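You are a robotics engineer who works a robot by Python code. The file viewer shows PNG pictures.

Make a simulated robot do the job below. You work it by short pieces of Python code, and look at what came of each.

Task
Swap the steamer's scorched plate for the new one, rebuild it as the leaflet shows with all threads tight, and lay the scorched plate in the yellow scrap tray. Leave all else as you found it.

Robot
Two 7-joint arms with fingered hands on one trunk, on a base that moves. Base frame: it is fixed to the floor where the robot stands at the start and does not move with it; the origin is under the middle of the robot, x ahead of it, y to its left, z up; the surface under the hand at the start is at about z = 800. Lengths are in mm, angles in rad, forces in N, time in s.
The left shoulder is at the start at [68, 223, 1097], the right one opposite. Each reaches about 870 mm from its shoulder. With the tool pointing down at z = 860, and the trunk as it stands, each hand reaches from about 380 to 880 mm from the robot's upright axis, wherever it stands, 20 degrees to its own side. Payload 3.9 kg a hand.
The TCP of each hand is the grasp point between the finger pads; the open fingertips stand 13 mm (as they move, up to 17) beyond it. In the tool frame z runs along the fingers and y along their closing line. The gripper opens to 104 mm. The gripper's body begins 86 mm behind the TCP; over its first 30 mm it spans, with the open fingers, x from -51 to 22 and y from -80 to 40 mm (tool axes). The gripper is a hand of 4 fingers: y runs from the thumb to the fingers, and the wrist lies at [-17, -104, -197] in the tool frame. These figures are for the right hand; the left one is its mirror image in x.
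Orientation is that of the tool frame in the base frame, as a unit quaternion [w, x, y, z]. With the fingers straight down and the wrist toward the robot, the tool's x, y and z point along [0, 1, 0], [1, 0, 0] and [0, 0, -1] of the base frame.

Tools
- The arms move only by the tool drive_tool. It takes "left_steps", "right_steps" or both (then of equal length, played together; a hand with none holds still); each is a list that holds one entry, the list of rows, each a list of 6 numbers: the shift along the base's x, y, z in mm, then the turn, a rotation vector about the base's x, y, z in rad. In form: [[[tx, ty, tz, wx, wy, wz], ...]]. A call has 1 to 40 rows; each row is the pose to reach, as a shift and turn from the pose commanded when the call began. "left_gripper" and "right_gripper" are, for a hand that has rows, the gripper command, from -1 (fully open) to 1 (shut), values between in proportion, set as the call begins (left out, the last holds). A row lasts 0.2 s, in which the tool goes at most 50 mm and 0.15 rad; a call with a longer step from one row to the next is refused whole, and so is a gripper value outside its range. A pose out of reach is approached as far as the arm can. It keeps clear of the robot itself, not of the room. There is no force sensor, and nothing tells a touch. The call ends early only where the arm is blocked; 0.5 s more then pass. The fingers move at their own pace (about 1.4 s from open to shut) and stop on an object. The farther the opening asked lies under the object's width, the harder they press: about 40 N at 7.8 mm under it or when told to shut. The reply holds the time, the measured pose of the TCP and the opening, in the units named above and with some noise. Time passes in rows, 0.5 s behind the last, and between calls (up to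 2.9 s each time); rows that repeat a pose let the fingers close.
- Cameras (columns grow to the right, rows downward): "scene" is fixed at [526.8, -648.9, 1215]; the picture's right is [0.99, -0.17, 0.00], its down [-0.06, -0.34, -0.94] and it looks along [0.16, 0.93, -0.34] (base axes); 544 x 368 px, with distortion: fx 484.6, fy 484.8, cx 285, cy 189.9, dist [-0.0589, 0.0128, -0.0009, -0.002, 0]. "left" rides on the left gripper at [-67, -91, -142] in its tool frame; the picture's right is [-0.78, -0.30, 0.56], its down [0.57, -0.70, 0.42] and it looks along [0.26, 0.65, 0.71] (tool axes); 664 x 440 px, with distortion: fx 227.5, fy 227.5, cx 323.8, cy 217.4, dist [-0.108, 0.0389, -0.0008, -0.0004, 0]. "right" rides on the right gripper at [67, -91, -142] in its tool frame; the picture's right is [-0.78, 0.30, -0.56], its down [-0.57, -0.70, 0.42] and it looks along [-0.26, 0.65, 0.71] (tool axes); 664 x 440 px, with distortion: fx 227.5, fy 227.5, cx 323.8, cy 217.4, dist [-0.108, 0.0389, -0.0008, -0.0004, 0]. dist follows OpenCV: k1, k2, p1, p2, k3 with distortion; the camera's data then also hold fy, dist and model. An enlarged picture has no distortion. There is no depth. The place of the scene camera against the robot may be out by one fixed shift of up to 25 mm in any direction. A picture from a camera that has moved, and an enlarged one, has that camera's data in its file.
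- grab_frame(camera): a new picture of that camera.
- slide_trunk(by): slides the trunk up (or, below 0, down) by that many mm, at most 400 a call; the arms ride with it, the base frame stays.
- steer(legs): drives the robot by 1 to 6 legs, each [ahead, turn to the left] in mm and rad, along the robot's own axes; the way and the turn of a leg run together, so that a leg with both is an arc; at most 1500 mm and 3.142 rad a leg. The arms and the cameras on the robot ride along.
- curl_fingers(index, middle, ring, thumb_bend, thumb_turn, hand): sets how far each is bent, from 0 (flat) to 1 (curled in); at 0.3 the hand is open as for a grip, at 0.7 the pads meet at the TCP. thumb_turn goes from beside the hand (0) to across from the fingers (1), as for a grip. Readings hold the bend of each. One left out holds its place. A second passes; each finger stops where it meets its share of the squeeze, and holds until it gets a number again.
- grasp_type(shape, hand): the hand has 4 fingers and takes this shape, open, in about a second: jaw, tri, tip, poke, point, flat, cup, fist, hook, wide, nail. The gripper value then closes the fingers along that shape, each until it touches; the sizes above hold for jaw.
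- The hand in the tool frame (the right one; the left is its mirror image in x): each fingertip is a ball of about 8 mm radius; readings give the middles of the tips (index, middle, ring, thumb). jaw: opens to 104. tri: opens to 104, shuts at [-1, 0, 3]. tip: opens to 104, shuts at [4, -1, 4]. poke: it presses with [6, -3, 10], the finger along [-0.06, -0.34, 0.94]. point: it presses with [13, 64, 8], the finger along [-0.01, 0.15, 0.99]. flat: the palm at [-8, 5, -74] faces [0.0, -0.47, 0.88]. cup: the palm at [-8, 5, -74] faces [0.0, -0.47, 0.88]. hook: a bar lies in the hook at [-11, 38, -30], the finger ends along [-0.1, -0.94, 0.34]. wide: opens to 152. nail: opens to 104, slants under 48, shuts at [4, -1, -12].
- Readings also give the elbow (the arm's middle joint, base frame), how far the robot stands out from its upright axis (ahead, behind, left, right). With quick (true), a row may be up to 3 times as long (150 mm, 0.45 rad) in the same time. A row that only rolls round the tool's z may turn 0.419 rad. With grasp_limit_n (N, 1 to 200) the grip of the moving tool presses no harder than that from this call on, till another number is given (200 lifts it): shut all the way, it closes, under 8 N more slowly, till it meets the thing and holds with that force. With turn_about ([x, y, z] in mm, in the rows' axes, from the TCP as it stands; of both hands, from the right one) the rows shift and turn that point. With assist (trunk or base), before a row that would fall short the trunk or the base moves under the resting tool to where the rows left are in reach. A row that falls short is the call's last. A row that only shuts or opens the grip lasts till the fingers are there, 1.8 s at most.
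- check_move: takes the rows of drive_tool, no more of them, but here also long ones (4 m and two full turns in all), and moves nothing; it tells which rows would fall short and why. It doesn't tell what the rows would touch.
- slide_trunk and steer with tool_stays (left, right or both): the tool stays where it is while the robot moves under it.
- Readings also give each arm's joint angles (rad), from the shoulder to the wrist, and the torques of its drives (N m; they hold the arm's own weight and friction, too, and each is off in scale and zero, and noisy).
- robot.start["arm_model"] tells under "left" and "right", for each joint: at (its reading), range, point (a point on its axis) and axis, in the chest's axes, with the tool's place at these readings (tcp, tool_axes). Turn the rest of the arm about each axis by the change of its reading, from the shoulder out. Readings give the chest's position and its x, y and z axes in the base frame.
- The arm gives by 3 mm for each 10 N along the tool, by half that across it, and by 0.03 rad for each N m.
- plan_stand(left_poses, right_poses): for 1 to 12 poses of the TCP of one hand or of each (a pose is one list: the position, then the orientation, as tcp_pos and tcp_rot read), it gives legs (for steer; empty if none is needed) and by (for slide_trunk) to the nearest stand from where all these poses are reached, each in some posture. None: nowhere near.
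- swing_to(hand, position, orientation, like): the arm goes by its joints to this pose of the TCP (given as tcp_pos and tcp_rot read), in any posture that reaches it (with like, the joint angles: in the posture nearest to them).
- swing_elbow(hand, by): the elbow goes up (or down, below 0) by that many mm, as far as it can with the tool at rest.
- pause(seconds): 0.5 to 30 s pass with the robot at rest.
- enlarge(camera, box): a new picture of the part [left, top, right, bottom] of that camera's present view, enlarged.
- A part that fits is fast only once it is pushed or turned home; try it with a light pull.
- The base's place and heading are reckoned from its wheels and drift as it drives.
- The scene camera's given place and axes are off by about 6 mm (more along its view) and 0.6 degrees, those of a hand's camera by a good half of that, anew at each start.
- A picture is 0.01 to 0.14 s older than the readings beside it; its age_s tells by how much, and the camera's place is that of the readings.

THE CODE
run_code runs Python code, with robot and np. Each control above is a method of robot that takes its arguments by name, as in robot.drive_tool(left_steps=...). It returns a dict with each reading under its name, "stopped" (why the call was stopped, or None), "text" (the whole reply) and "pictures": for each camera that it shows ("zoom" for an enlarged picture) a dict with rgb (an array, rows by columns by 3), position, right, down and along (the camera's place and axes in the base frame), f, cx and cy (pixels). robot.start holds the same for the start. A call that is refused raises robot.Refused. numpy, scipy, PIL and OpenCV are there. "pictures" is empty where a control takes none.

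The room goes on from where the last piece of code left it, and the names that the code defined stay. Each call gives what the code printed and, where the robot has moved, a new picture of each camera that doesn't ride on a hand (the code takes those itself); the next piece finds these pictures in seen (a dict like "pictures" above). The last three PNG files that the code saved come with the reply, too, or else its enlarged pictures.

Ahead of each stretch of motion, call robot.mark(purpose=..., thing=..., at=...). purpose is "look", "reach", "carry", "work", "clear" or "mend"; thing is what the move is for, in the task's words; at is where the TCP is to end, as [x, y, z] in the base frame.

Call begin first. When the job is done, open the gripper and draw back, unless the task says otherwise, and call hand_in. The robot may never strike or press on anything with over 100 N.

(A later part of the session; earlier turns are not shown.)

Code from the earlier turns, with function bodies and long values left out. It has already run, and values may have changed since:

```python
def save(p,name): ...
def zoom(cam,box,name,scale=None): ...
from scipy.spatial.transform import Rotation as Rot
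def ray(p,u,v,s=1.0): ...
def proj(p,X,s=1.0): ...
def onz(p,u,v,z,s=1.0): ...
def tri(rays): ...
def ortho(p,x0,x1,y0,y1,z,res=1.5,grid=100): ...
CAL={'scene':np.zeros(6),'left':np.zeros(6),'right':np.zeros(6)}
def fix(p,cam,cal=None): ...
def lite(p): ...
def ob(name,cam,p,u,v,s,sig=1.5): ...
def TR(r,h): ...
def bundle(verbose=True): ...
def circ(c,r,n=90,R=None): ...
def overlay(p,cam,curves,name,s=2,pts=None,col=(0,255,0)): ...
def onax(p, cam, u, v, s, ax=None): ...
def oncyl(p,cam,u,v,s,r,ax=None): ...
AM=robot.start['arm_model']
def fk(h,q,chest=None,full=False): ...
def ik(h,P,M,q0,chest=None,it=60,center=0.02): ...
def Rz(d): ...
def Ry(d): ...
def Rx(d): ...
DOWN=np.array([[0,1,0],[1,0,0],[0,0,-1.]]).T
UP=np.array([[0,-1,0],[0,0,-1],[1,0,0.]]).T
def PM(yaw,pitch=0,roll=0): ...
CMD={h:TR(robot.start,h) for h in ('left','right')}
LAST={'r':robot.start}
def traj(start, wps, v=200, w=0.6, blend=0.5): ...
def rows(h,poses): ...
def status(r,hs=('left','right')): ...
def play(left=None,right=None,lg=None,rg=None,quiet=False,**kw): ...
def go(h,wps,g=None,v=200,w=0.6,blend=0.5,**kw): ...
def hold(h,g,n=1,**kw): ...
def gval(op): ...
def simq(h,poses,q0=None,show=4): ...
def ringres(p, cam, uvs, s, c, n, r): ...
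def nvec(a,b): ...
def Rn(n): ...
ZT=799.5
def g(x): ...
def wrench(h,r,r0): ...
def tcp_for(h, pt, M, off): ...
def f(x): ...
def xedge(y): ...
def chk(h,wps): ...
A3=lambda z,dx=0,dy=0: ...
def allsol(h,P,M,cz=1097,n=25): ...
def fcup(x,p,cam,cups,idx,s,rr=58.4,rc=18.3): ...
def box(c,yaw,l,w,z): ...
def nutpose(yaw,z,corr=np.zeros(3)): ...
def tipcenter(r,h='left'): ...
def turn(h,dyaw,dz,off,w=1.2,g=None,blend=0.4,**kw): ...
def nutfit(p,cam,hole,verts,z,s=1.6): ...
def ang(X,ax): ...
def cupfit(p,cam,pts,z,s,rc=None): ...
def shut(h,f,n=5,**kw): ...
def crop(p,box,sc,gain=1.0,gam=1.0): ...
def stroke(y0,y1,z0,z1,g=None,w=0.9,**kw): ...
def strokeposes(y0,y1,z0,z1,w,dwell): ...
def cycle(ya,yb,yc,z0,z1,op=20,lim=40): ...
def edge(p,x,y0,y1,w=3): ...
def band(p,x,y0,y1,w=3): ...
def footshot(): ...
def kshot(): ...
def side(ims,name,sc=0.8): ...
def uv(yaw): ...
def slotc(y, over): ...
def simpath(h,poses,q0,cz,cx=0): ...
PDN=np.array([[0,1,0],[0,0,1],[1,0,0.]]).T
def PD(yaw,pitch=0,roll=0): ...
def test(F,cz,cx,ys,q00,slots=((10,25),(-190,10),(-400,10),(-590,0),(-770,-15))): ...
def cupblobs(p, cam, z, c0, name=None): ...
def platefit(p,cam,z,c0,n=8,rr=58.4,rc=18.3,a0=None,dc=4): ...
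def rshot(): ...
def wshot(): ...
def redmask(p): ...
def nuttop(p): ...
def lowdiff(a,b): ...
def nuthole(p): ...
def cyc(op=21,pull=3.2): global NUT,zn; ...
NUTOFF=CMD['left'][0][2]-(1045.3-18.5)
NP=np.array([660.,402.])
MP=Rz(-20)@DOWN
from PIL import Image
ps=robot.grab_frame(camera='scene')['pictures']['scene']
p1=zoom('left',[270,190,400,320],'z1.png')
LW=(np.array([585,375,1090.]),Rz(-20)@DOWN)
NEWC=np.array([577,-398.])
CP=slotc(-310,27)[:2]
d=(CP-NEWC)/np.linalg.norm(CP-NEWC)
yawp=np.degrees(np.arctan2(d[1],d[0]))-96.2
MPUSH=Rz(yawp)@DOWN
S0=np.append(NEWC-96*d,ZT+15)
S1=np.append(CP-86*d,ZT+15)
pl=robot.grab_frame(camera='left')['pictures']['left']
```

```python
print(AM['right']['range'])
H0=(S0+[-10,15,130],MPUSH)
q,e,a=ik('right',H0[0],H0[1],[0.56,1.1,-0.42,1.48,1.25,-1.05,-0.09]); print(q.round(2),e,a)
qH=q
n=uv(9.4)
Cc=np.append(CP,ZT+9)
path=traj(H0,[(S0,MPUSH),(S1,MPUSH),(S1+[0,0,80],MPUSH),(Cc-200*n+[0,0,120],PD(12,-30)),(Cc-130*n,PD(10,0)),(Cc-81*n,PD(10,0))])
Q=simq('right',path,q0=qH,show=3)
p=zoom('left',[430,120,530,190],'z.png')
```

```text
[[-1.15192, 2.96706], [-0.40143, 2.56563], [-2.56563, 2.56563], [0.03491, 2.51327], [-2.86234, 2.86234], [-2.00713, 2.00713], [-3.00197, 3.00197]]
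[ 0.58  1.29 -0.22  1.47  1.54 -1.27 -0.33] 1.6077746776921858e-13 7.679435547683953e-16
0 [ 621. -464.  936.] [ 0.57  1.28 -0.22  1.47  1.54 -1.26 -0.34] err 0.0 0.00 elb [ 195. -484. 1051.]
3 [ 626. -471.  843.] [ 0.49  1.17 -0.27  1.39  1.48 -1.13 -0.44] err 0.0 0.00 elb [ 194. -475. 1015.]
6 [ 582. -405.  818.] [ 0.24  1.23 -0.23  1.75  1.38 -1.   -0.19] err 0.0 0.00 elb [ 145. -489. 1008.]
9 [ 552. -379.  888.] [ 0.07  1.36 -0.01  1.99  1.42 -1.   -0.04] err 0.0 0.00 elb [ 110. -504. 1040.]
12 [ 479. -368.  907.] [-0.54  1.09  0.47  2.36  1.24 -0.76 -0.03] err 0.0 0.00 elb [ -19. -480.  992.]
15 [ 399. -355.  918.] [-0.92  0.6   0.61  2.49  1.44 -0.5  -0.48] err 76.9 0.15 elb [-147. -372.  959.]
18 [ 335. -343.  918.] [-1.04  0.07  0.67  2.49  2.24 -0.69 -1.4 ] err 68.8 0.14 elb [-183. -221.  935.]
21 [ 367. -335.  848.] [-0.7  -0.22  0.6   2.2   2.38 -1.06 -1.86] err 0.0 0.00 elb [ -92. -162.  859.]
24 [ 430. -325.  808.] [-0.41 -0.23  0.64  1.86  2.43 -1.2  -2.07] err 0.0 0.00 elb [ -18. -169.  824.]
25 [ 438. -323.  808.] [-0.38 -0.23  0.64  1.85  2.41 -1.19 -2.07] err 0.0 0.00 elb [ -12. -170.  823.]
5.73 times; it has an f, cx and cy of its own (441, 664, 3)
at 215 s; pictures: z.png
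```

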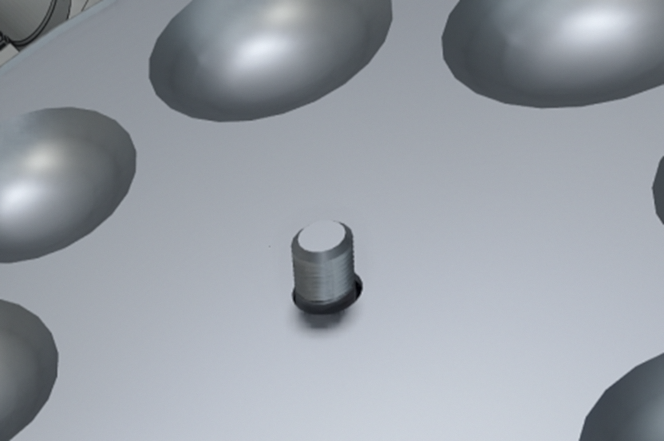

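```python
def handpts(h,P,M):
    sx=1 if h=='right' else -1
    L=np.array([[0,0,13],[12,60,3],[-35,60,0],[0,-60,1],[25,75,-40],[-51,75,-60],[67,-91,-142],[85,-110,-150],[-17,-104,-197],[-17,-150,-197],[-51,-69,-129]],float); L[:,0]*=sx
    return P+L@M.T
def swingsim(h,q0,q1,n=10):
    for t in np.linspace(0,1,n+1):
        q=np.array(q0)*(1-t)+np.array(q1)*t; P,M,pts,_=fk(h,q,None,True); Hh=handpts(h,P,M)
        print('%.1f'%t,P.round(0),'lo',Hh.min(0).round(0),'hi',Hh.max(0).round(0),'elb',pts[3].round(0))
q0=LAST['r']['right_joint angles']
H0=(S0+[-20,25,200],MPUSH)
qH,e,a=ik('right',H0[0],H0[1],qH); print(qH.round(2))
swingsim('right',q0,qH)
```

```text
[ 0.68  1.37 -0.22  1.51  1.61 -1.37 -0.27]
0.0 [ 499. -190. 1061.] lo [ 349. -241. 1048.] hi [ 574. -105. 1258.] elb [ 202. -478. 1177.]
0.1 [ 489. -102. 1110.] lo [ 355. -220. 1086.] hi [ 568.  -90. 1292.] elb [ 205. -479. 1169.]
0.2 [ 490.  -53. 1206.] lo [ 366. -242. 1160.] hi [ 573.  -42. 1370.] elb [ 207. -480. 1160.]
0.3 [ 514.  -64. 1319.] lo [ 383. -274. 1231.] hi [ 594.  -51. 1416.] elb [ 208. -481. 1152.]
0.4 [ 563. -136. 1409.] lo [ 405. -332. 1302.] hi [ 631.  -95. 1442.] elb [ 208. -482. 1142.]
0.5 [ 626. -248. 1443.] lo [ 428. -414. 1327.] hi [ 674. -181. 1474.] elb [ 208. -483. 1133.]
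0.6 [ 682. -368. 1408.] lo [ 450. -462. 1285.] hi [ 725. -265. 1428.] elb [ 208. -484. 1124.]
0.7 [ 714. -460. 1315.] lo [ 466. -507. 1212.] hi [ 755. -356. 1348.] elb [ 206. -485. 1114.]
0.8 [ 712. -502. 1195.] lo [ 476. -545. 1166.] hi [ 761. -416. 1285.] elb [ 204. -486. 1104.]
0.9 [ 674. -494. 1085.] lo [ 482. -528. 1074.] hi [ 738. -419. 1247.] elb [ 201. -488. 1095.]
1.0 [ 610. -453. 1015.] lo [ 473. -537. 1001.] hi [ 700. -396. 1212.] elb [ 197. -489. 1085.]
at 215 s; pictures: none, as the robot has not moved
```

```python
def quat(M):
    q=Rot.from_matrix(M).as_quat(); return [float(q[3]),float(q[0]),float(q[1]),float(q[2])]
def swing(h,P,M,like):
    r=robot.swing_to(hand=h,position=[float(x) for x in P],orientation=quat(M),like=[float(x) for x in like]); LAST['r']=r
    CMD[h]=(np.array(P,float),M); status(r,[h]); print(r['text'].split('\n')[0]); return r
robot.mark(purpose='reach',thing='new plate',at=[float(x) for x in S0])
try:
    swing('right',H0[0],H0[1],qH)
    pr=robot.grab_frame(camera='right')['pictures']['right']
    overlay(pr,'right',[circ([577,-398,ZT+11],87.5),circ([CP[0],CP[1],ZT+11],87.5),np.array([[xedge(y),y,ZT] for y in range(-600,100,5)])],'r.png',2)
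except robot.Refused as e: print(e)
```

```text
right P [ 611.  -453.1 1015.1] err [ 0.7 -0.2  0.6] [ 0.  -0.2 -0.2] open 89.0 q [0.66, 1.35, -0.19, 1.51, 1.58, -1.37, -0.26] elbow [197.7, -488.2, 1082.7]
t 220.0 chest [1.3, -0.5, 1100.7] stopped None
clock: 220.0
at 220 s; pictures: scene, r.png
```

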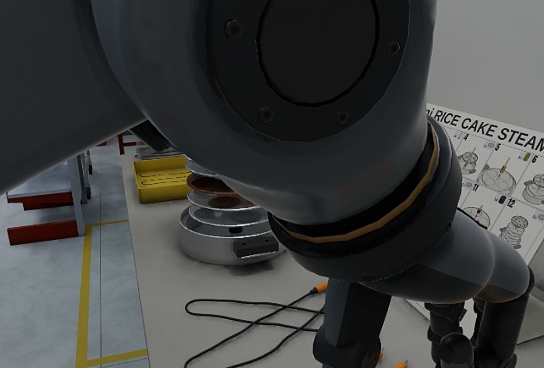

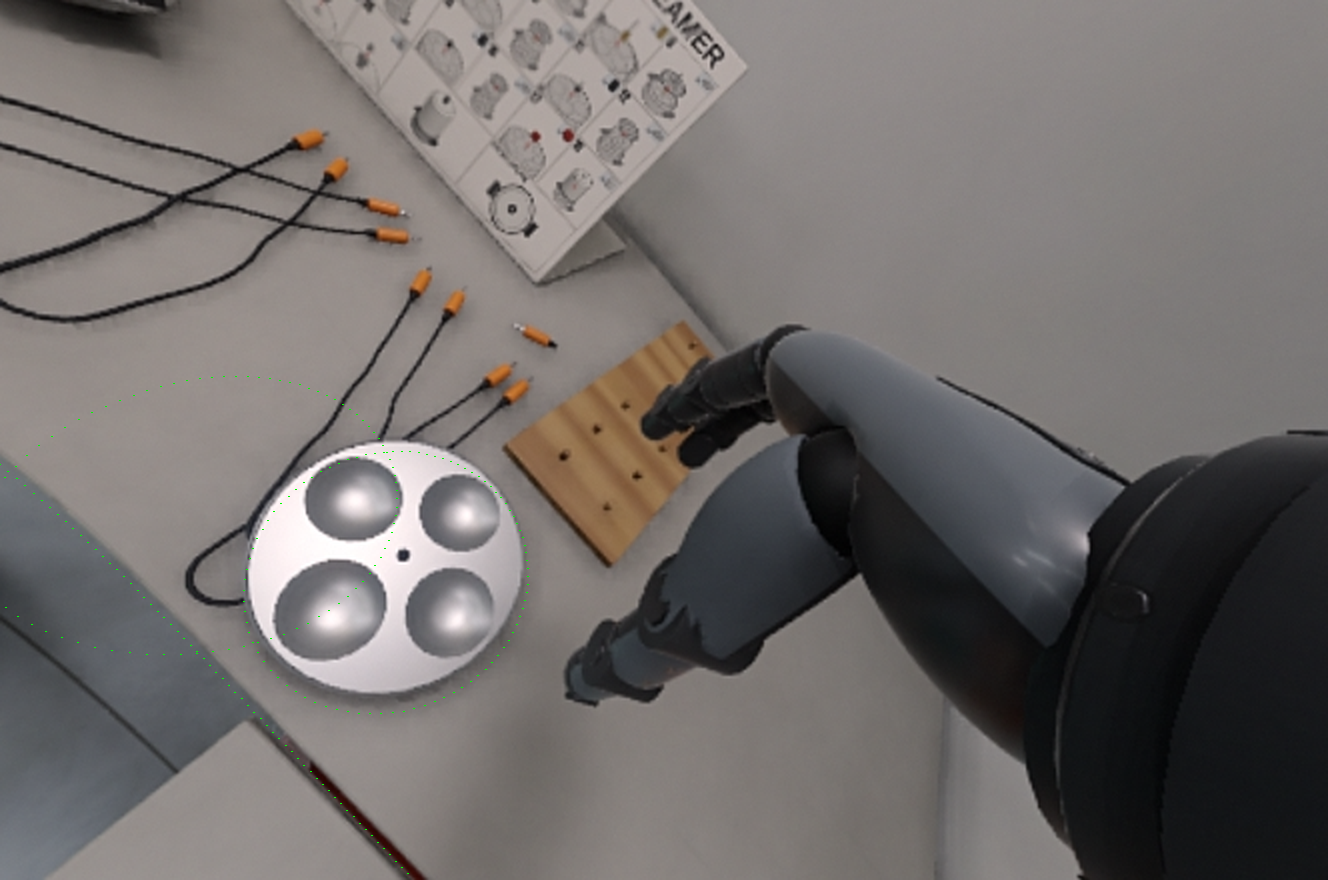

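```python
pz=zoom('right',[105,205,285,360],'z.png',2)
q=fix(pr,'right')
for uv_ in [(503,447),(610,566),(683,322),(530,385),(505,402)]: print(onz(q,*uv_,ZT+12,2).round(0))
print('edge',[onz(q,*u,ZT,2).round(0) for u in [(0,455),(250,718),(425,878)]])
for z in (ZT+9,ZT+12,ZT+15,ZT+18):
    print(z,platefit(pz,'right',z,np.array([580,-392.]),n=4,rr=48,rc=30,dc=6))
```

```text
2.63 times; it has an f, cx and cy of its own (441, 664, 3)
[ 689. -349.  812.]
[ 714. -483.  812.]
[1013. -292.  812.]
[ 747. -305.  812.]
[ 714. -312.  812.]
edge [array([ 448., -240.,  800.]), array([ 474., -427.,  800.]), array([ 502., -559.,  800.])]
808.5 (array([ 580.07, -385.98,    8.04]), np.float64(2.4542478265662493))
811.5 (array([ 584.98, -397.98,   18.97]), np.float64(2.551510357995181))
814.5 (array([ 578.06, -390.49,    8.98]), np.float64(2.772268011891518))
817.5 (array([ 579.03, -389.11,    9.1 ]), np.float64(2.9298946167415463))
at 220 s; pictures: z.png
```

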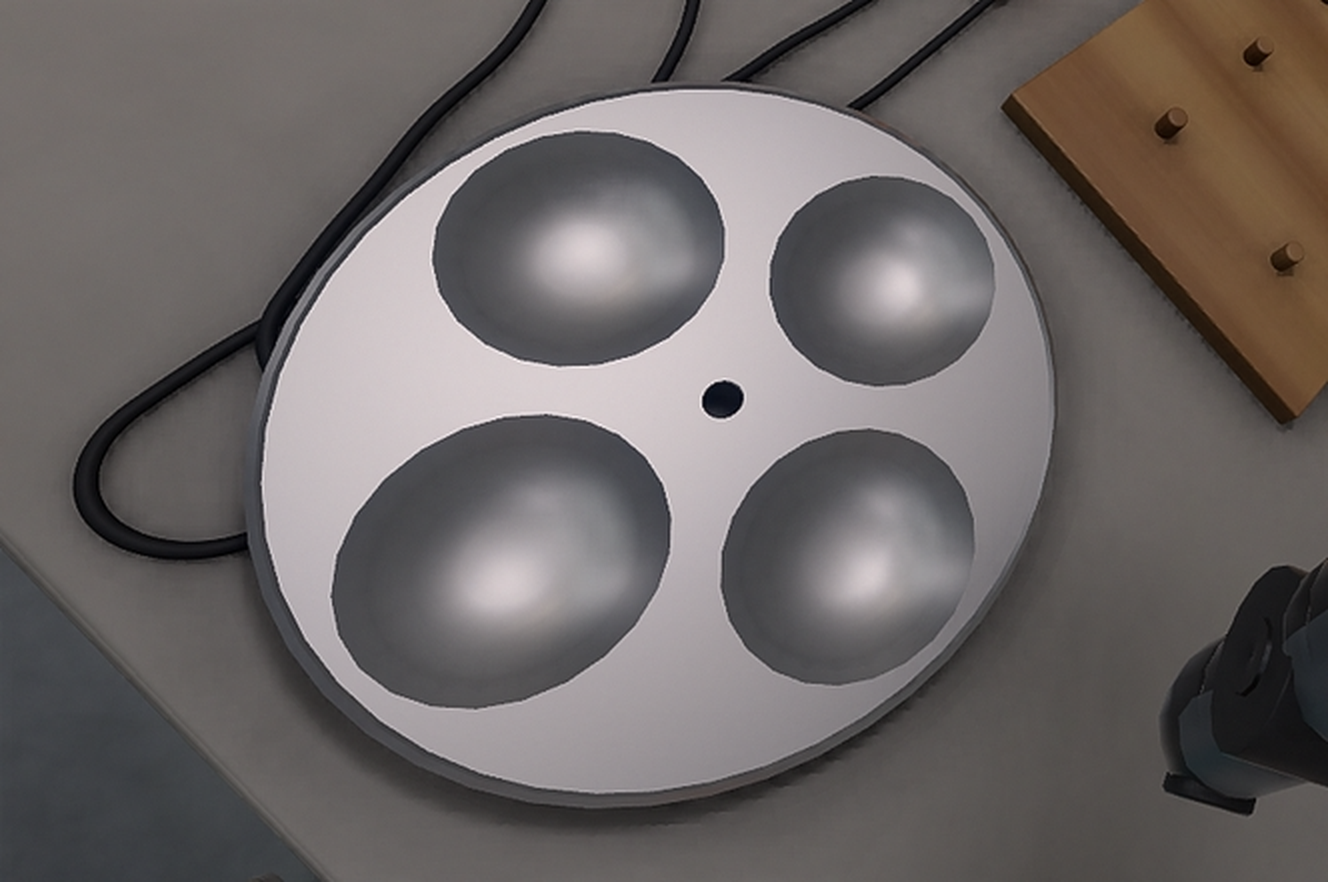

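```python
pts=[(262,480),(300,325),(400,205),(560,115),(700,90),(860,120),(980,210),(1048,380),(1020,545),(900,685),(760,765),(600,793),(440,765),(310,650)]
for z in (ZT+11,ZT+14,ZT+17):
    print(z,cupfit(pz,'right',pts,z,2).round(1),onz(fix(pz,'right'),722,399,z,2).round(1))
cups=[[(433,255),(580,131),(724,245),(570,366),(470,170),(680,335)],[(770,280),(880,176),(995,280),(885,386)],[(721,570),(865,429),(975,545),(835,686)],[(332,595),(540,414),(671,520),(465,709),(400,470),(620,640)]]
for c in cups:
    x=cupfit(pz,'right',c,ZT+14,2); print(x.round(1))
HOLE_RAY1=ray(fix(pz,'right'),722,399,2)
print([onz(fix(pz,'right'),*u,ZT,2).round(0) for u in [(1000,108),(1285,425)]])
```

```text
810.5 [ 580.3 -389.5   85. ] [ 580.4 -389.7  810.5]
813.5 [ 579.7 -389.9   84.3] [ 579.7 -390.1  813.5]
816.5 [ 579.  -390.3   83.5] [ 579.1 -390.5  816.5]
[ 572.3 -340.1   30.6]
[ 629.7 -382.4   30. ]
[ 587.3 -440.2   29.9]
[ 530.1 -398.2   30. ]
[array([ 694., -348.,  800.]), array([ 719., -487.,  800.])]
at 220 s; pictures: none, as the robot has not moved
```

```python
NEWC=np.array([579.7,-390.]); AP=slotc(38,27)[:2]; d=(AP-NEWC)/np.linalg.norm(AP-NEWC); print(AP,d)
yawp=np.degrees(np.arctan2(d[1],d[0]))-96.2; MPUSH=Rz(yawp)@DOWN
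S0=np.append(NEWC-95*d,815.5); S1=np.append(AP-86*d,815.5); print(yawp,S0,S1)
robot.mark(purpose='reach',thing='new plate',at=[float(x) for x in S0])
if chk('right',[(S0+[0,0,50],MPUSH),(S0,MPUSH),(S1,MPUSH)]):
    go('right',[(S0+[0,0,45],MPUSH),(S0,MPUSH,70)],v=200)
    pr=robot.grab_frame(camera='right')['pictures']['right']
    overlay(pr,'right',[circ([*NEWC,ZT+13],87.5),np.array([[xedge(y),y,ZT] for y in range(-600,100,5)])],'r.png',2)
    pz=zoom('right',[200,160,380,340],'z.png',1.5)
```

```text
[461.06  38.  ] [-0.27  0.96]
9.292615708229278 [ 605.08 -481.55  815.5 ] [484.04 -44.88 815.5 ]
every row is in reach
right P [ 604.8 -482.3  815.8] err [-0.3 -0.8  0.3] [-0.   0.2  0.1] open 89.0 q [0.28, 1.23, -0.27, 1.58, 1.24, -0.95, 0.02] elbow [150.2, -489.5, 1014.8]
t 222.4 chest [1.2, -0.5, 1100.7] stopped None
2.33 times; it has an f, cx and cy of its own (441, 664, 3)
at 222 s; pictures: scene, r.png, z.png
```

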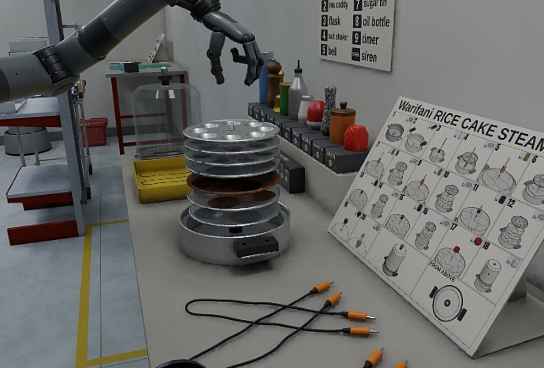

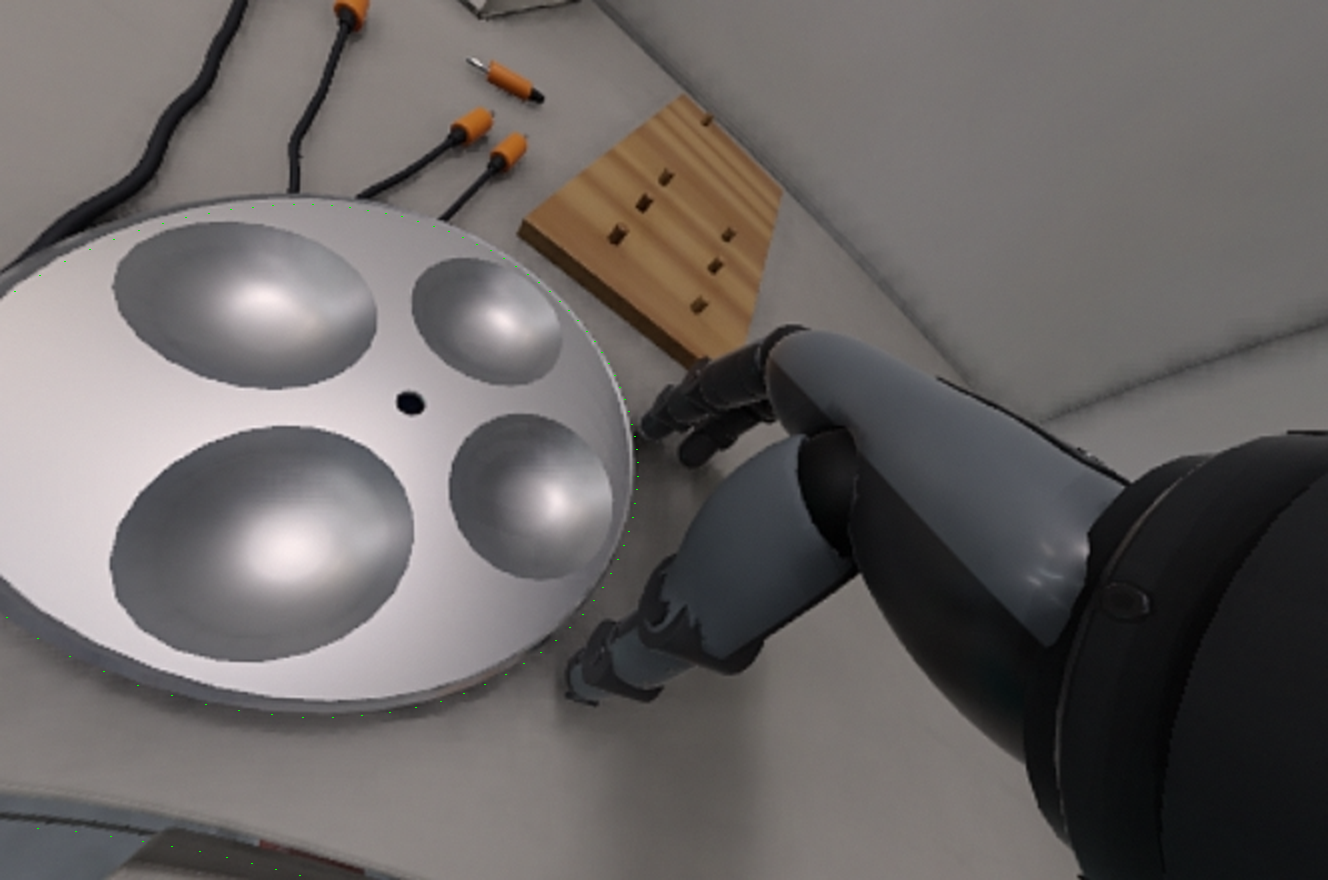

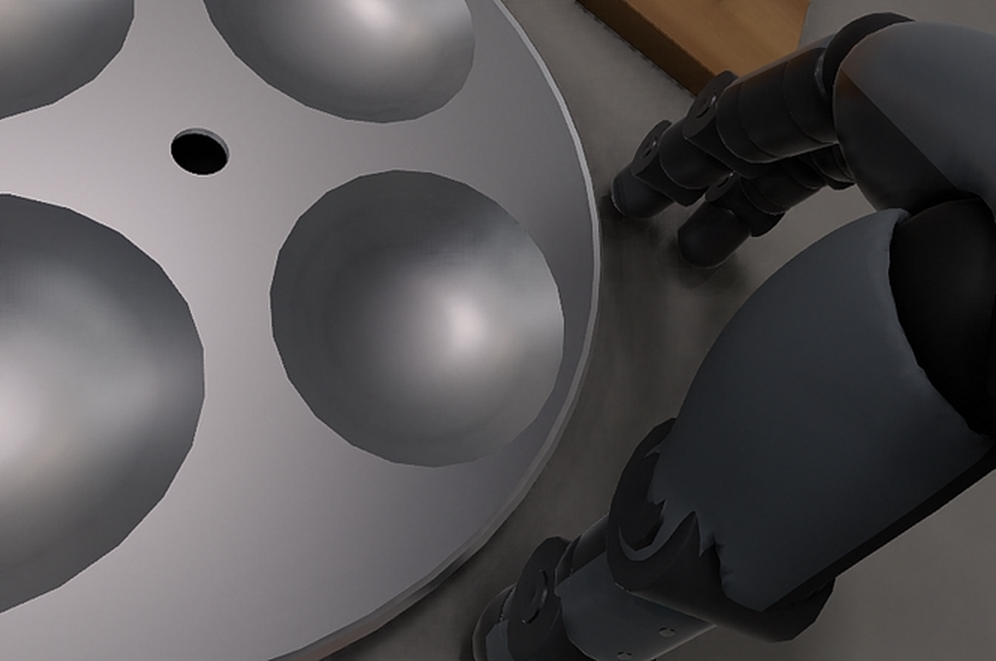

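```python
R2=ray(fix(pz,'right'),200,151,1.5); print(tri([HOLE_RAY1,R2]))
pts=[(113,285),(225,221),(377,315),(275,389),(170,360),(330,255)]
for z in (ZT+11,ZT+13,ZT+15):
    print(z,cupfit(pr,'right',pts,z,2).round(1),cupfit(pr,'right',[(110,565),(290,425),(413,525),(245,661),(170,465),(370,620)],z,2).round(1), cupfit(pr,'right',[(0,298),(130,222),(300,198),(470,235),(600,350),(630,460),(590,590),(470,675),(330,700),(150,668),(0,580)],z,2).round(1))
print(LAST['r']['right_fingertips'])
```

```text
(array([ 578.7 , -390.31,  817.43]), [0.3, 0.3])
810.5 [ 574.1 -335.    31.2] [ 530.6 -395.7   31.2] [ 582.7 -386.1   88.2]
812.5 [ 573.2 -336.3   30.7] [ 530.3 -396.1   30.8] [ 581.7 -386.7   87. ]
814.5 [ 572.3 -337.6   30.3] [ 530.  -396.6   30.3] [ 580.7 -387.3   85.8]
[[12.3, 52.7, 3.8], [-11.2, 52.7, 4.1], [-30.3, -6.6, -53.9], [0.0, -53.6, 2.6]]
at 222 s; pictures: none, as the robot has not moved
```

```python
S1[2]=817
robot.mark(purpose='carry',thing='new plate',at=[float(x) for x in S1])
d3=np.append(d,0); Sa=S0+[0,0,1.5]
go('right',[(Sa+14*d3,MPUSH,35),(Sa+140*d3,MPUSH)],v=90)
pr=robot.grab_frame(camera='right')['pictures']['right']
cexp=(Sa+226*d3)[:2]
overlay(pr,'right',[circ([*cexp,ZT+15],87.5),np.array([[xedge(y),y,ZT] for y in range(-600,100,5)])],'r.png',2)
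```

```text
right P [ 568.7 -347.2  816.7] err [ 1.  -0.6 -0.3] [-0.1  0.1 -0. ] open 88.9 q [0.18, 1.24, -0.33, 2.01, 0.93, -1.0, 0.49] elbow [130.7, -489.9, 1003.0]
t 225.1 chest [1.4, -0.3, 1096.5] stopped None
at 225 s; pictures: scene, r.png
```

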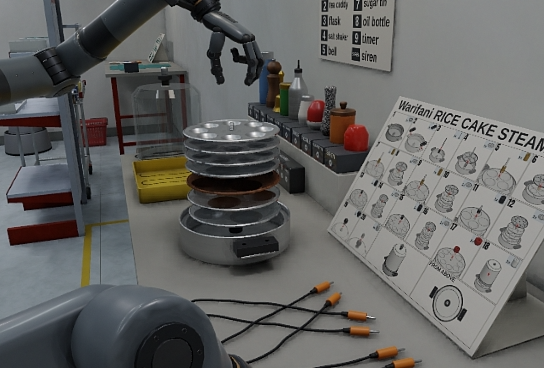

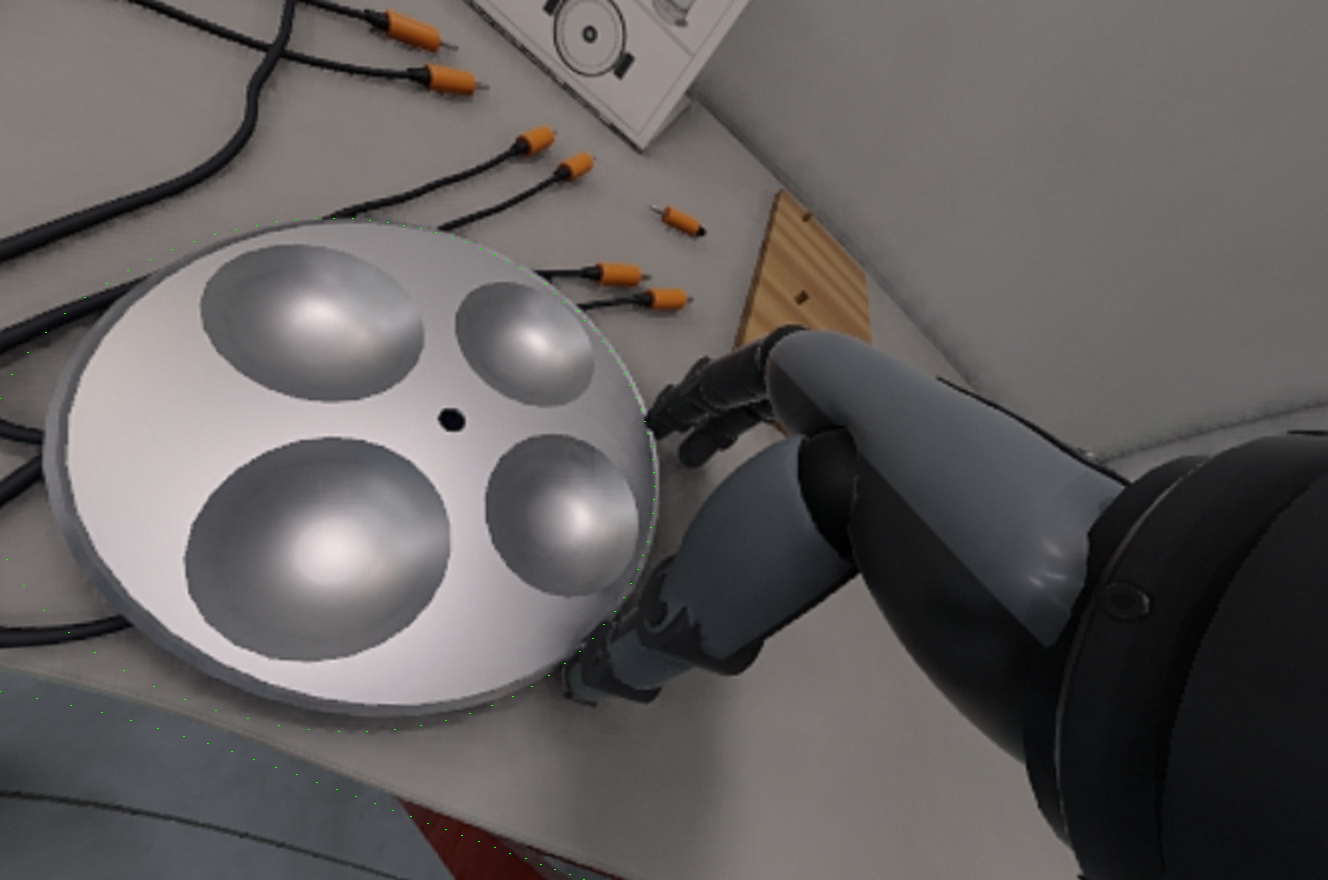

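```python
PRE=q
a=ortho(PRE,400,850,-520,80,ZT+3,res=0.75,grid=100); b=ortho(fix(pr,'right'),400,850,-520,80,ZT+3,res=0.75,grid=100)
a.save('a.png'); b.save('b.png')
ps1=robot.grab_frame(camera='scene')['pictures']['scene']
Image.fromarray(np.concatenate([crop(ps,[140,260,460,368],4),crop(ps1,[140,260,460,368],4)],0)).save('c.png')
```

```text
at 225 s; pictures: a.png, b.png, c.png
```

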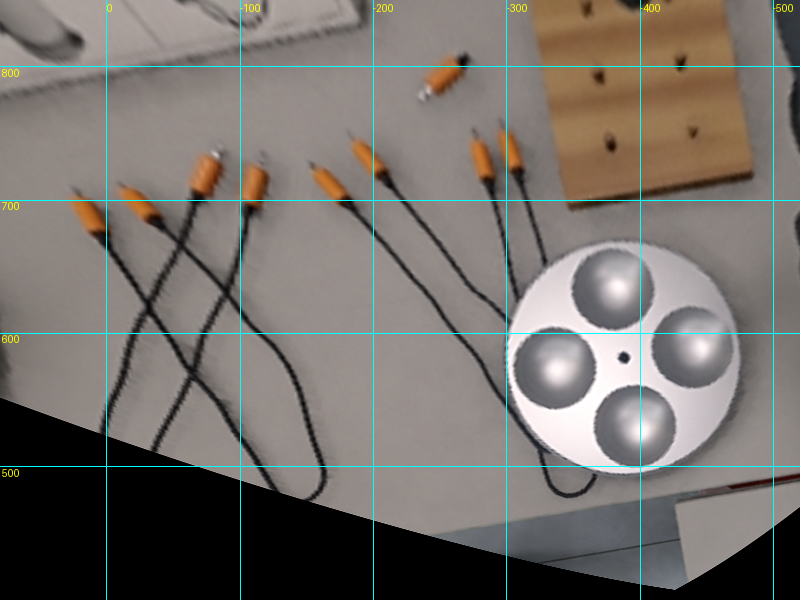

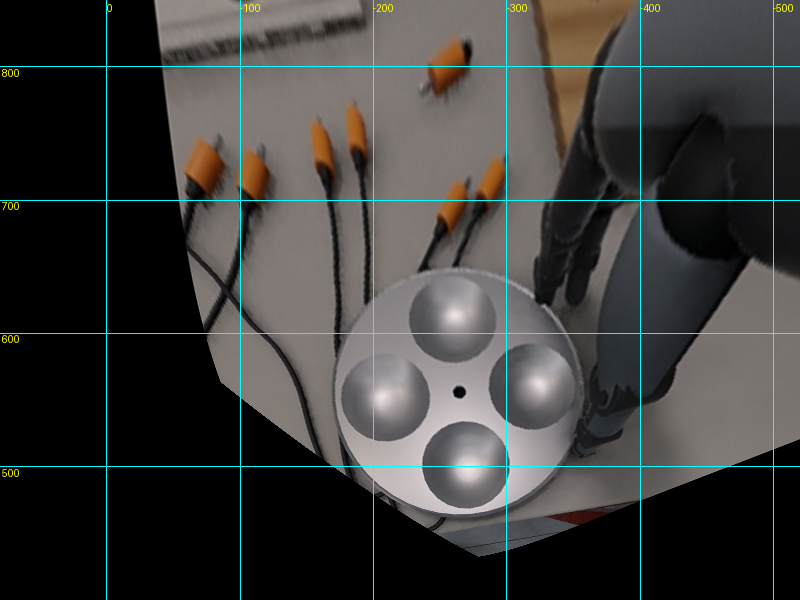

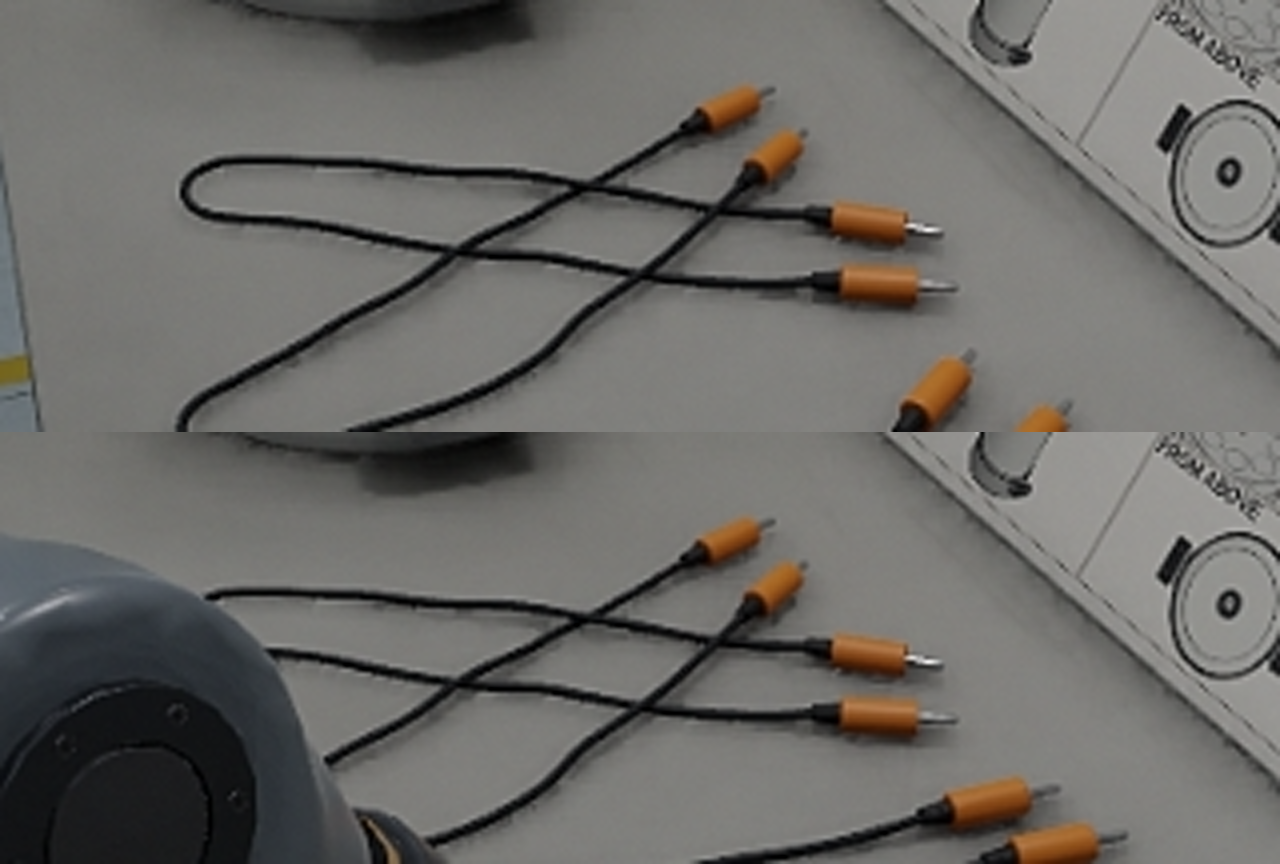

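```python
pl=robot.grab_frame(camera='left')['pictures']['left']
print(proj(fix(pl,'left'),np.array([[553,-263,815],[460,-200,800],[720,-180,800]])))
p1=zoom('right',[0,100,200,400],'z1.png',2)
print(robot.start['pictures'].keys())
for k,p in robot.start['pictures'].items(): print(k,p['position'])
Image.fromarray(robot.start['pictures']['right']['rgb']).resize((1328,880),Image.LANCZOS).save('r0.png')
```

```text
[[ 774.89  -44.26]
 [1010.92  -53.34]
 [ 521.33   64.91]]
1.36 times; it has an f, cx and cy of its own (441, 664, 3)
dict_keys(['scene', 'right', 'left'])
scene [ 526.8 -648.9 1215. ]
right [ 526.6   18.3 1212.3]
left [ 335.5  365.1 1224.7]
at 225 s; pictures: z1.png, r0.png
```

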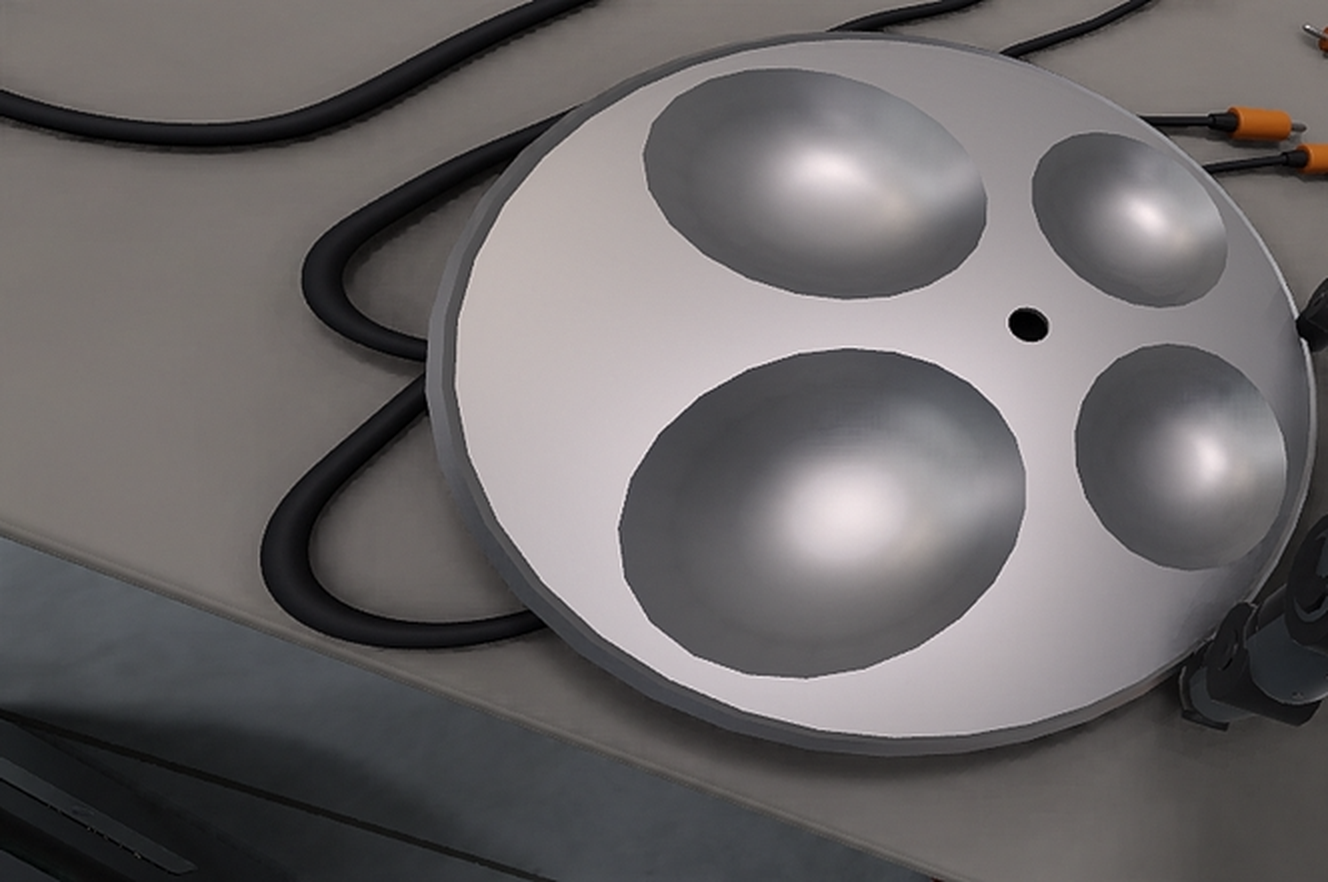

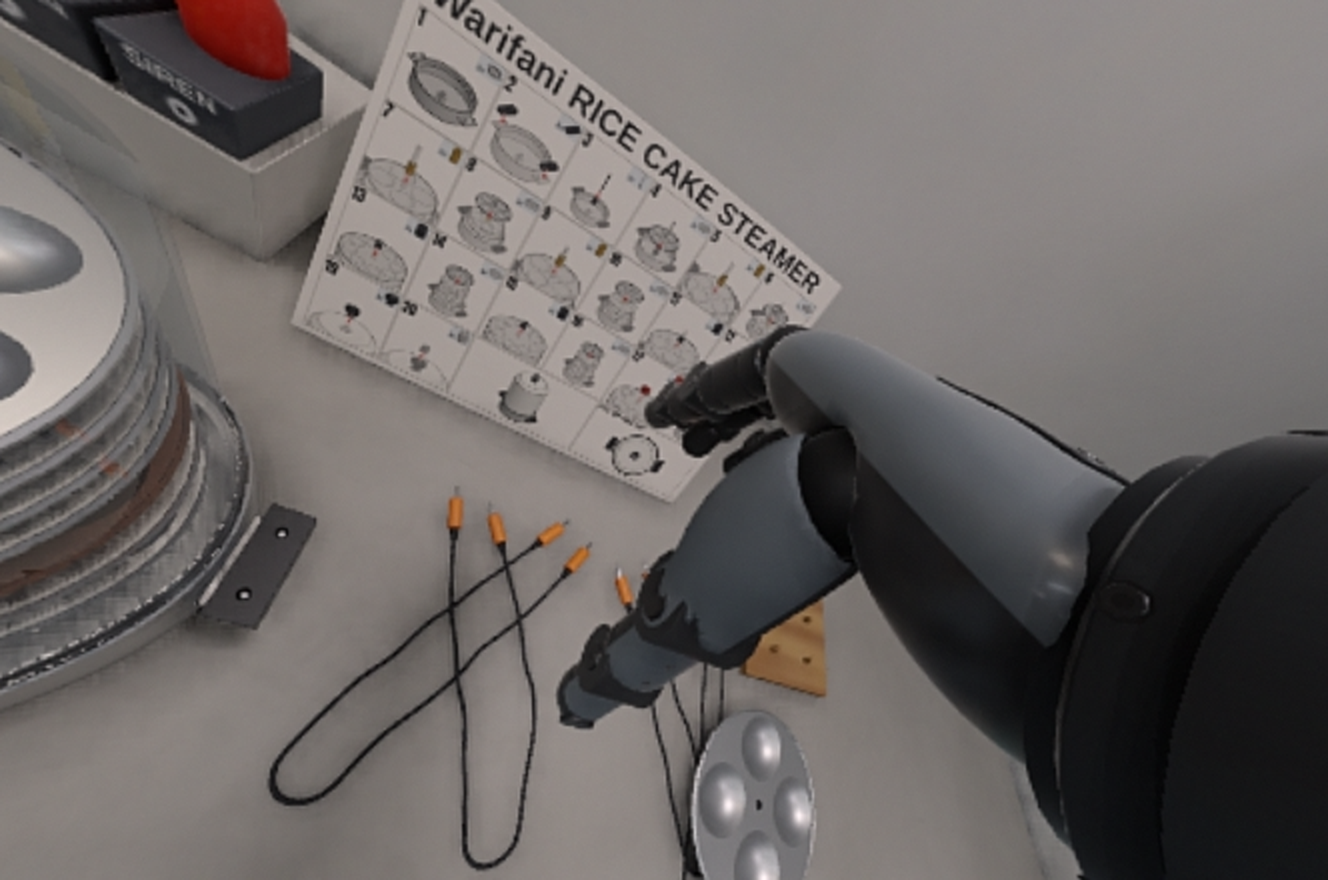

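```python
q1=fix(p1,'right')
ortho(q1,400,760,-400,-80,ZT+2,res=0.45,grid=50).save('b.png')
ortho(PRE,400,780,-440,-80,ZT+2,res=0.45,grid=50).save('a.png')
for z in (ZT+13,ZT+15,ZT+17):
    print(z,onz(q1,1028,324,z,2).round(1),cupfit(p1,'right',[(428,380),(470,225),(620,85),(840,33),(1080,85),(1260,240),(1315,410),(1230,610),(1050,728),(850,742),(640,690),(480,550)],z,2).round(1),cupfit(p1,'right',[(619,530),(850,348),(1026,490),(800,679),(690,395),(960,620)],z,2).round(1))
print([onz(q1,*u,ZT,2).round(1) for u in [(0,535),(480,710),(930,878)]],xedge(-200),xedge(-280))
```

```text
812.5 [ 550.6 -266.5  812.5] [ 550.1 -264.9   87.4] [ 499.6 -271.    31. ]
814.5 [ 549.5 -266.9  814.5] [ 549.  -265.3   86.2] [ 499.2 -271.3   30.6]
816.5 [ 548.4 -267.3  816.5] [ 547.9 -265.7   85. ] [ 498.8 -271.6   30.2]
[array([ 442.1, -205.5,  799.5]), array([ 451. , -258. ,  799.5]), array([ 462.5, -328.9,  799.5])] 438.9 452.06
at 225 s; pictures: b.png, a.png
```

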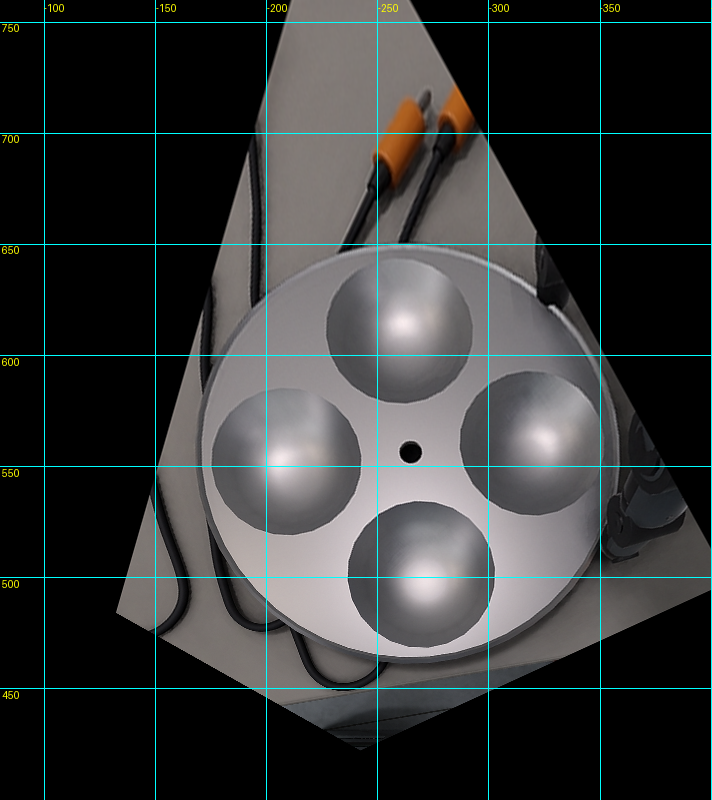

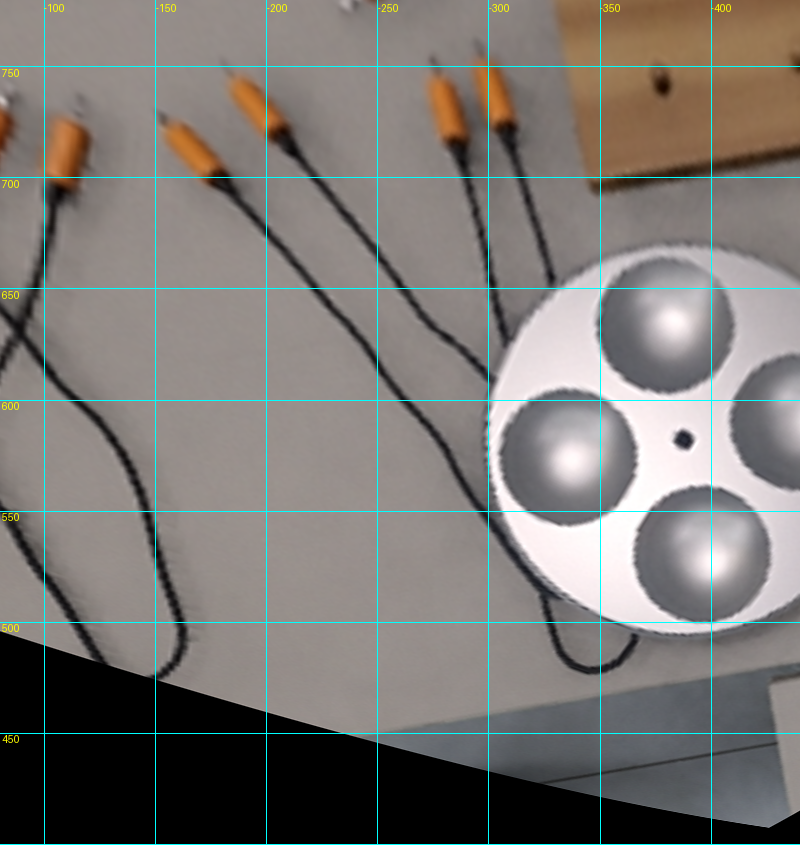

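```python
n=uv(9.4); PC=np.array([549.5,-266.3,814.5]); MHK=PD(9.4,-105); off=MHK@np.array([0.5,52.7,4])
K0=PC+103*n-off; K1=PC+(95.5-34)*n-off; print(K0,K1,(K0+MHK@np.array([0,-53.6,2.6])).round(0))
P=CMD['right'][0]
w=[(P-6*d3+[0,0,12],MPUSH,60),(P+[0,5,45],PD(9.4,-95)),(K0+[0,0,35],MHK),(K0,MHK,60)]
robot.mark(purpose='reach',thing='new plate',at=[float(x) for x in K0])
if chk('right',w+[(K1,MHK)]):
    go('right',w,v=150)
    pr=robot.grab_frame(camera='right')['pictures']['right']
    overlay(pr,'right',[circ(PC,87.5)],'r.png',2)
```

```text
[ 602.   -258.12  832.  ] [ 561.06 -264.89  832.  ] [ 550. -267.  843.]
every row is in reach
right P [ 602.3 -257.5  831.1] err [ 0.3  0.6 -0.9] [-0.1 -0.3 -0.1] open 88.9 q [0.67, 1.01, -0.62, 1.8, 1.0, -1.4, 0.56] elbow [243.1, -439.5, 995.3]
t 227.8 chest [1.5, -0.2, 1096.5] stopped None
at 228 s; pictures: scene, r.png
```

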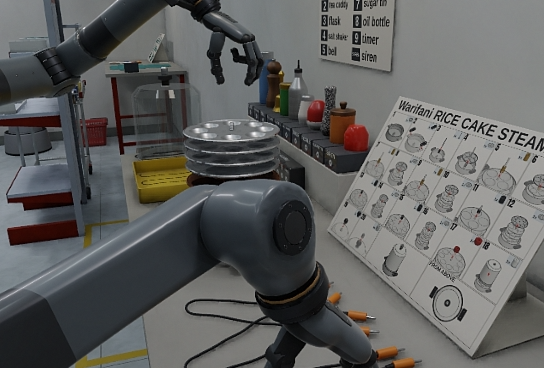

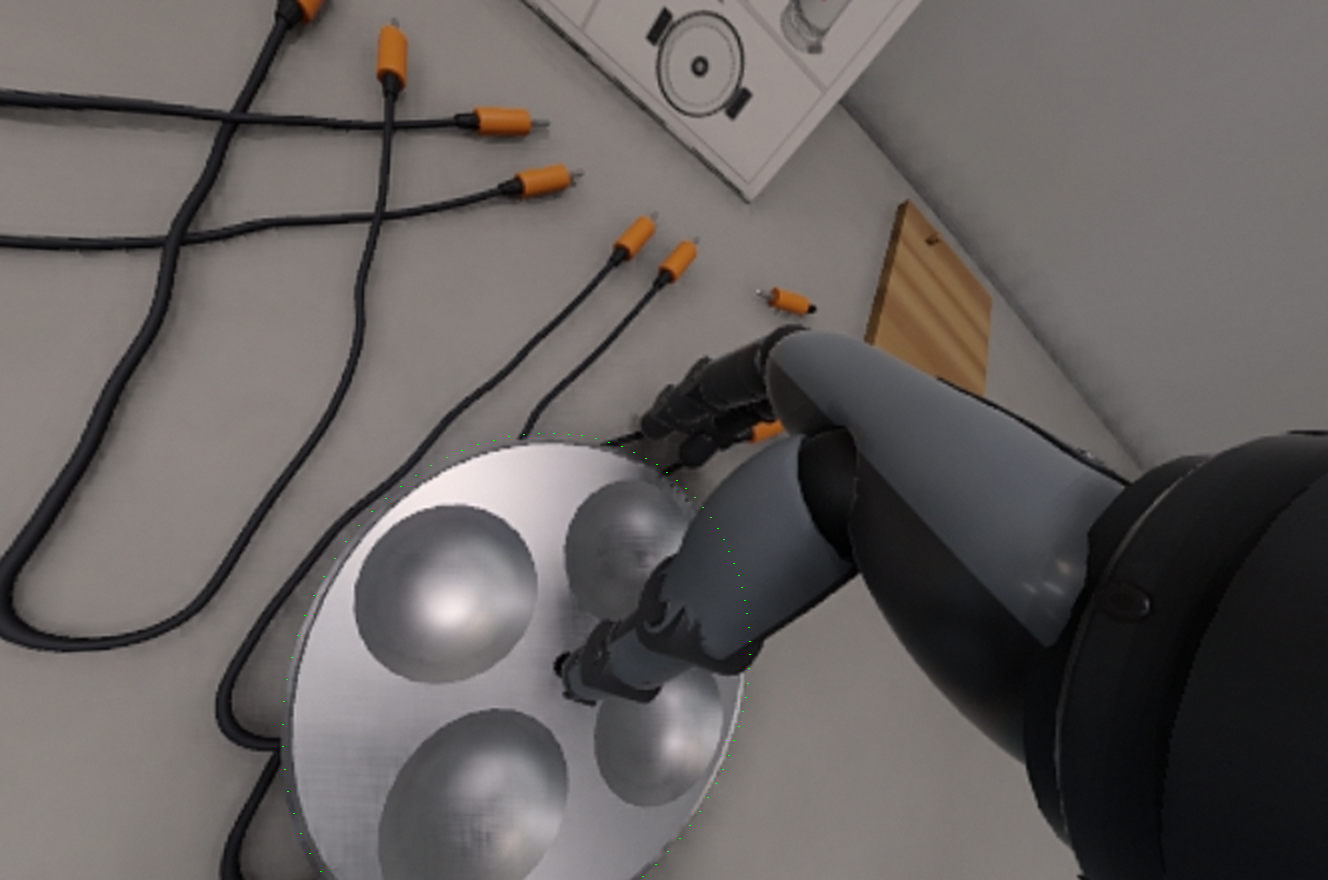

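```python
robot.mark(purpose='work',thing='new plate',at=[float(x) for x in K1])
pA=pr
go('right',[(K1,MHK)],v=40,blend=0.3)
pr=robot.grab_frame(camera='right')['pictures']['right']
PC2=PC-34*n
overlay(pr,'right',[circ(PC2,87.5),np.array([[xedge(y),y,ZT] for y in range(-600,100,3)])],'r.png',2)
ortho(fix(pr,'right'),380,780,-420,-60,ZT+2,res=0.45,grid=50).save('b.png')
```

```text
right P [ 562.1 -264.6  831.9] err [ 1.   0.3 -0.1] [-0.2 -0.3 -0.2] open 88.6 q [0.54, 1.11, -0.55, 1.98, 1.01, -1.4, 0.61] elbow [209.7, -459.2, 996.5]
t 229.5 chest [1.4, -0.3, 1096.5] stopped None
at 230 s; pictures: scene, r.png, b.png
```

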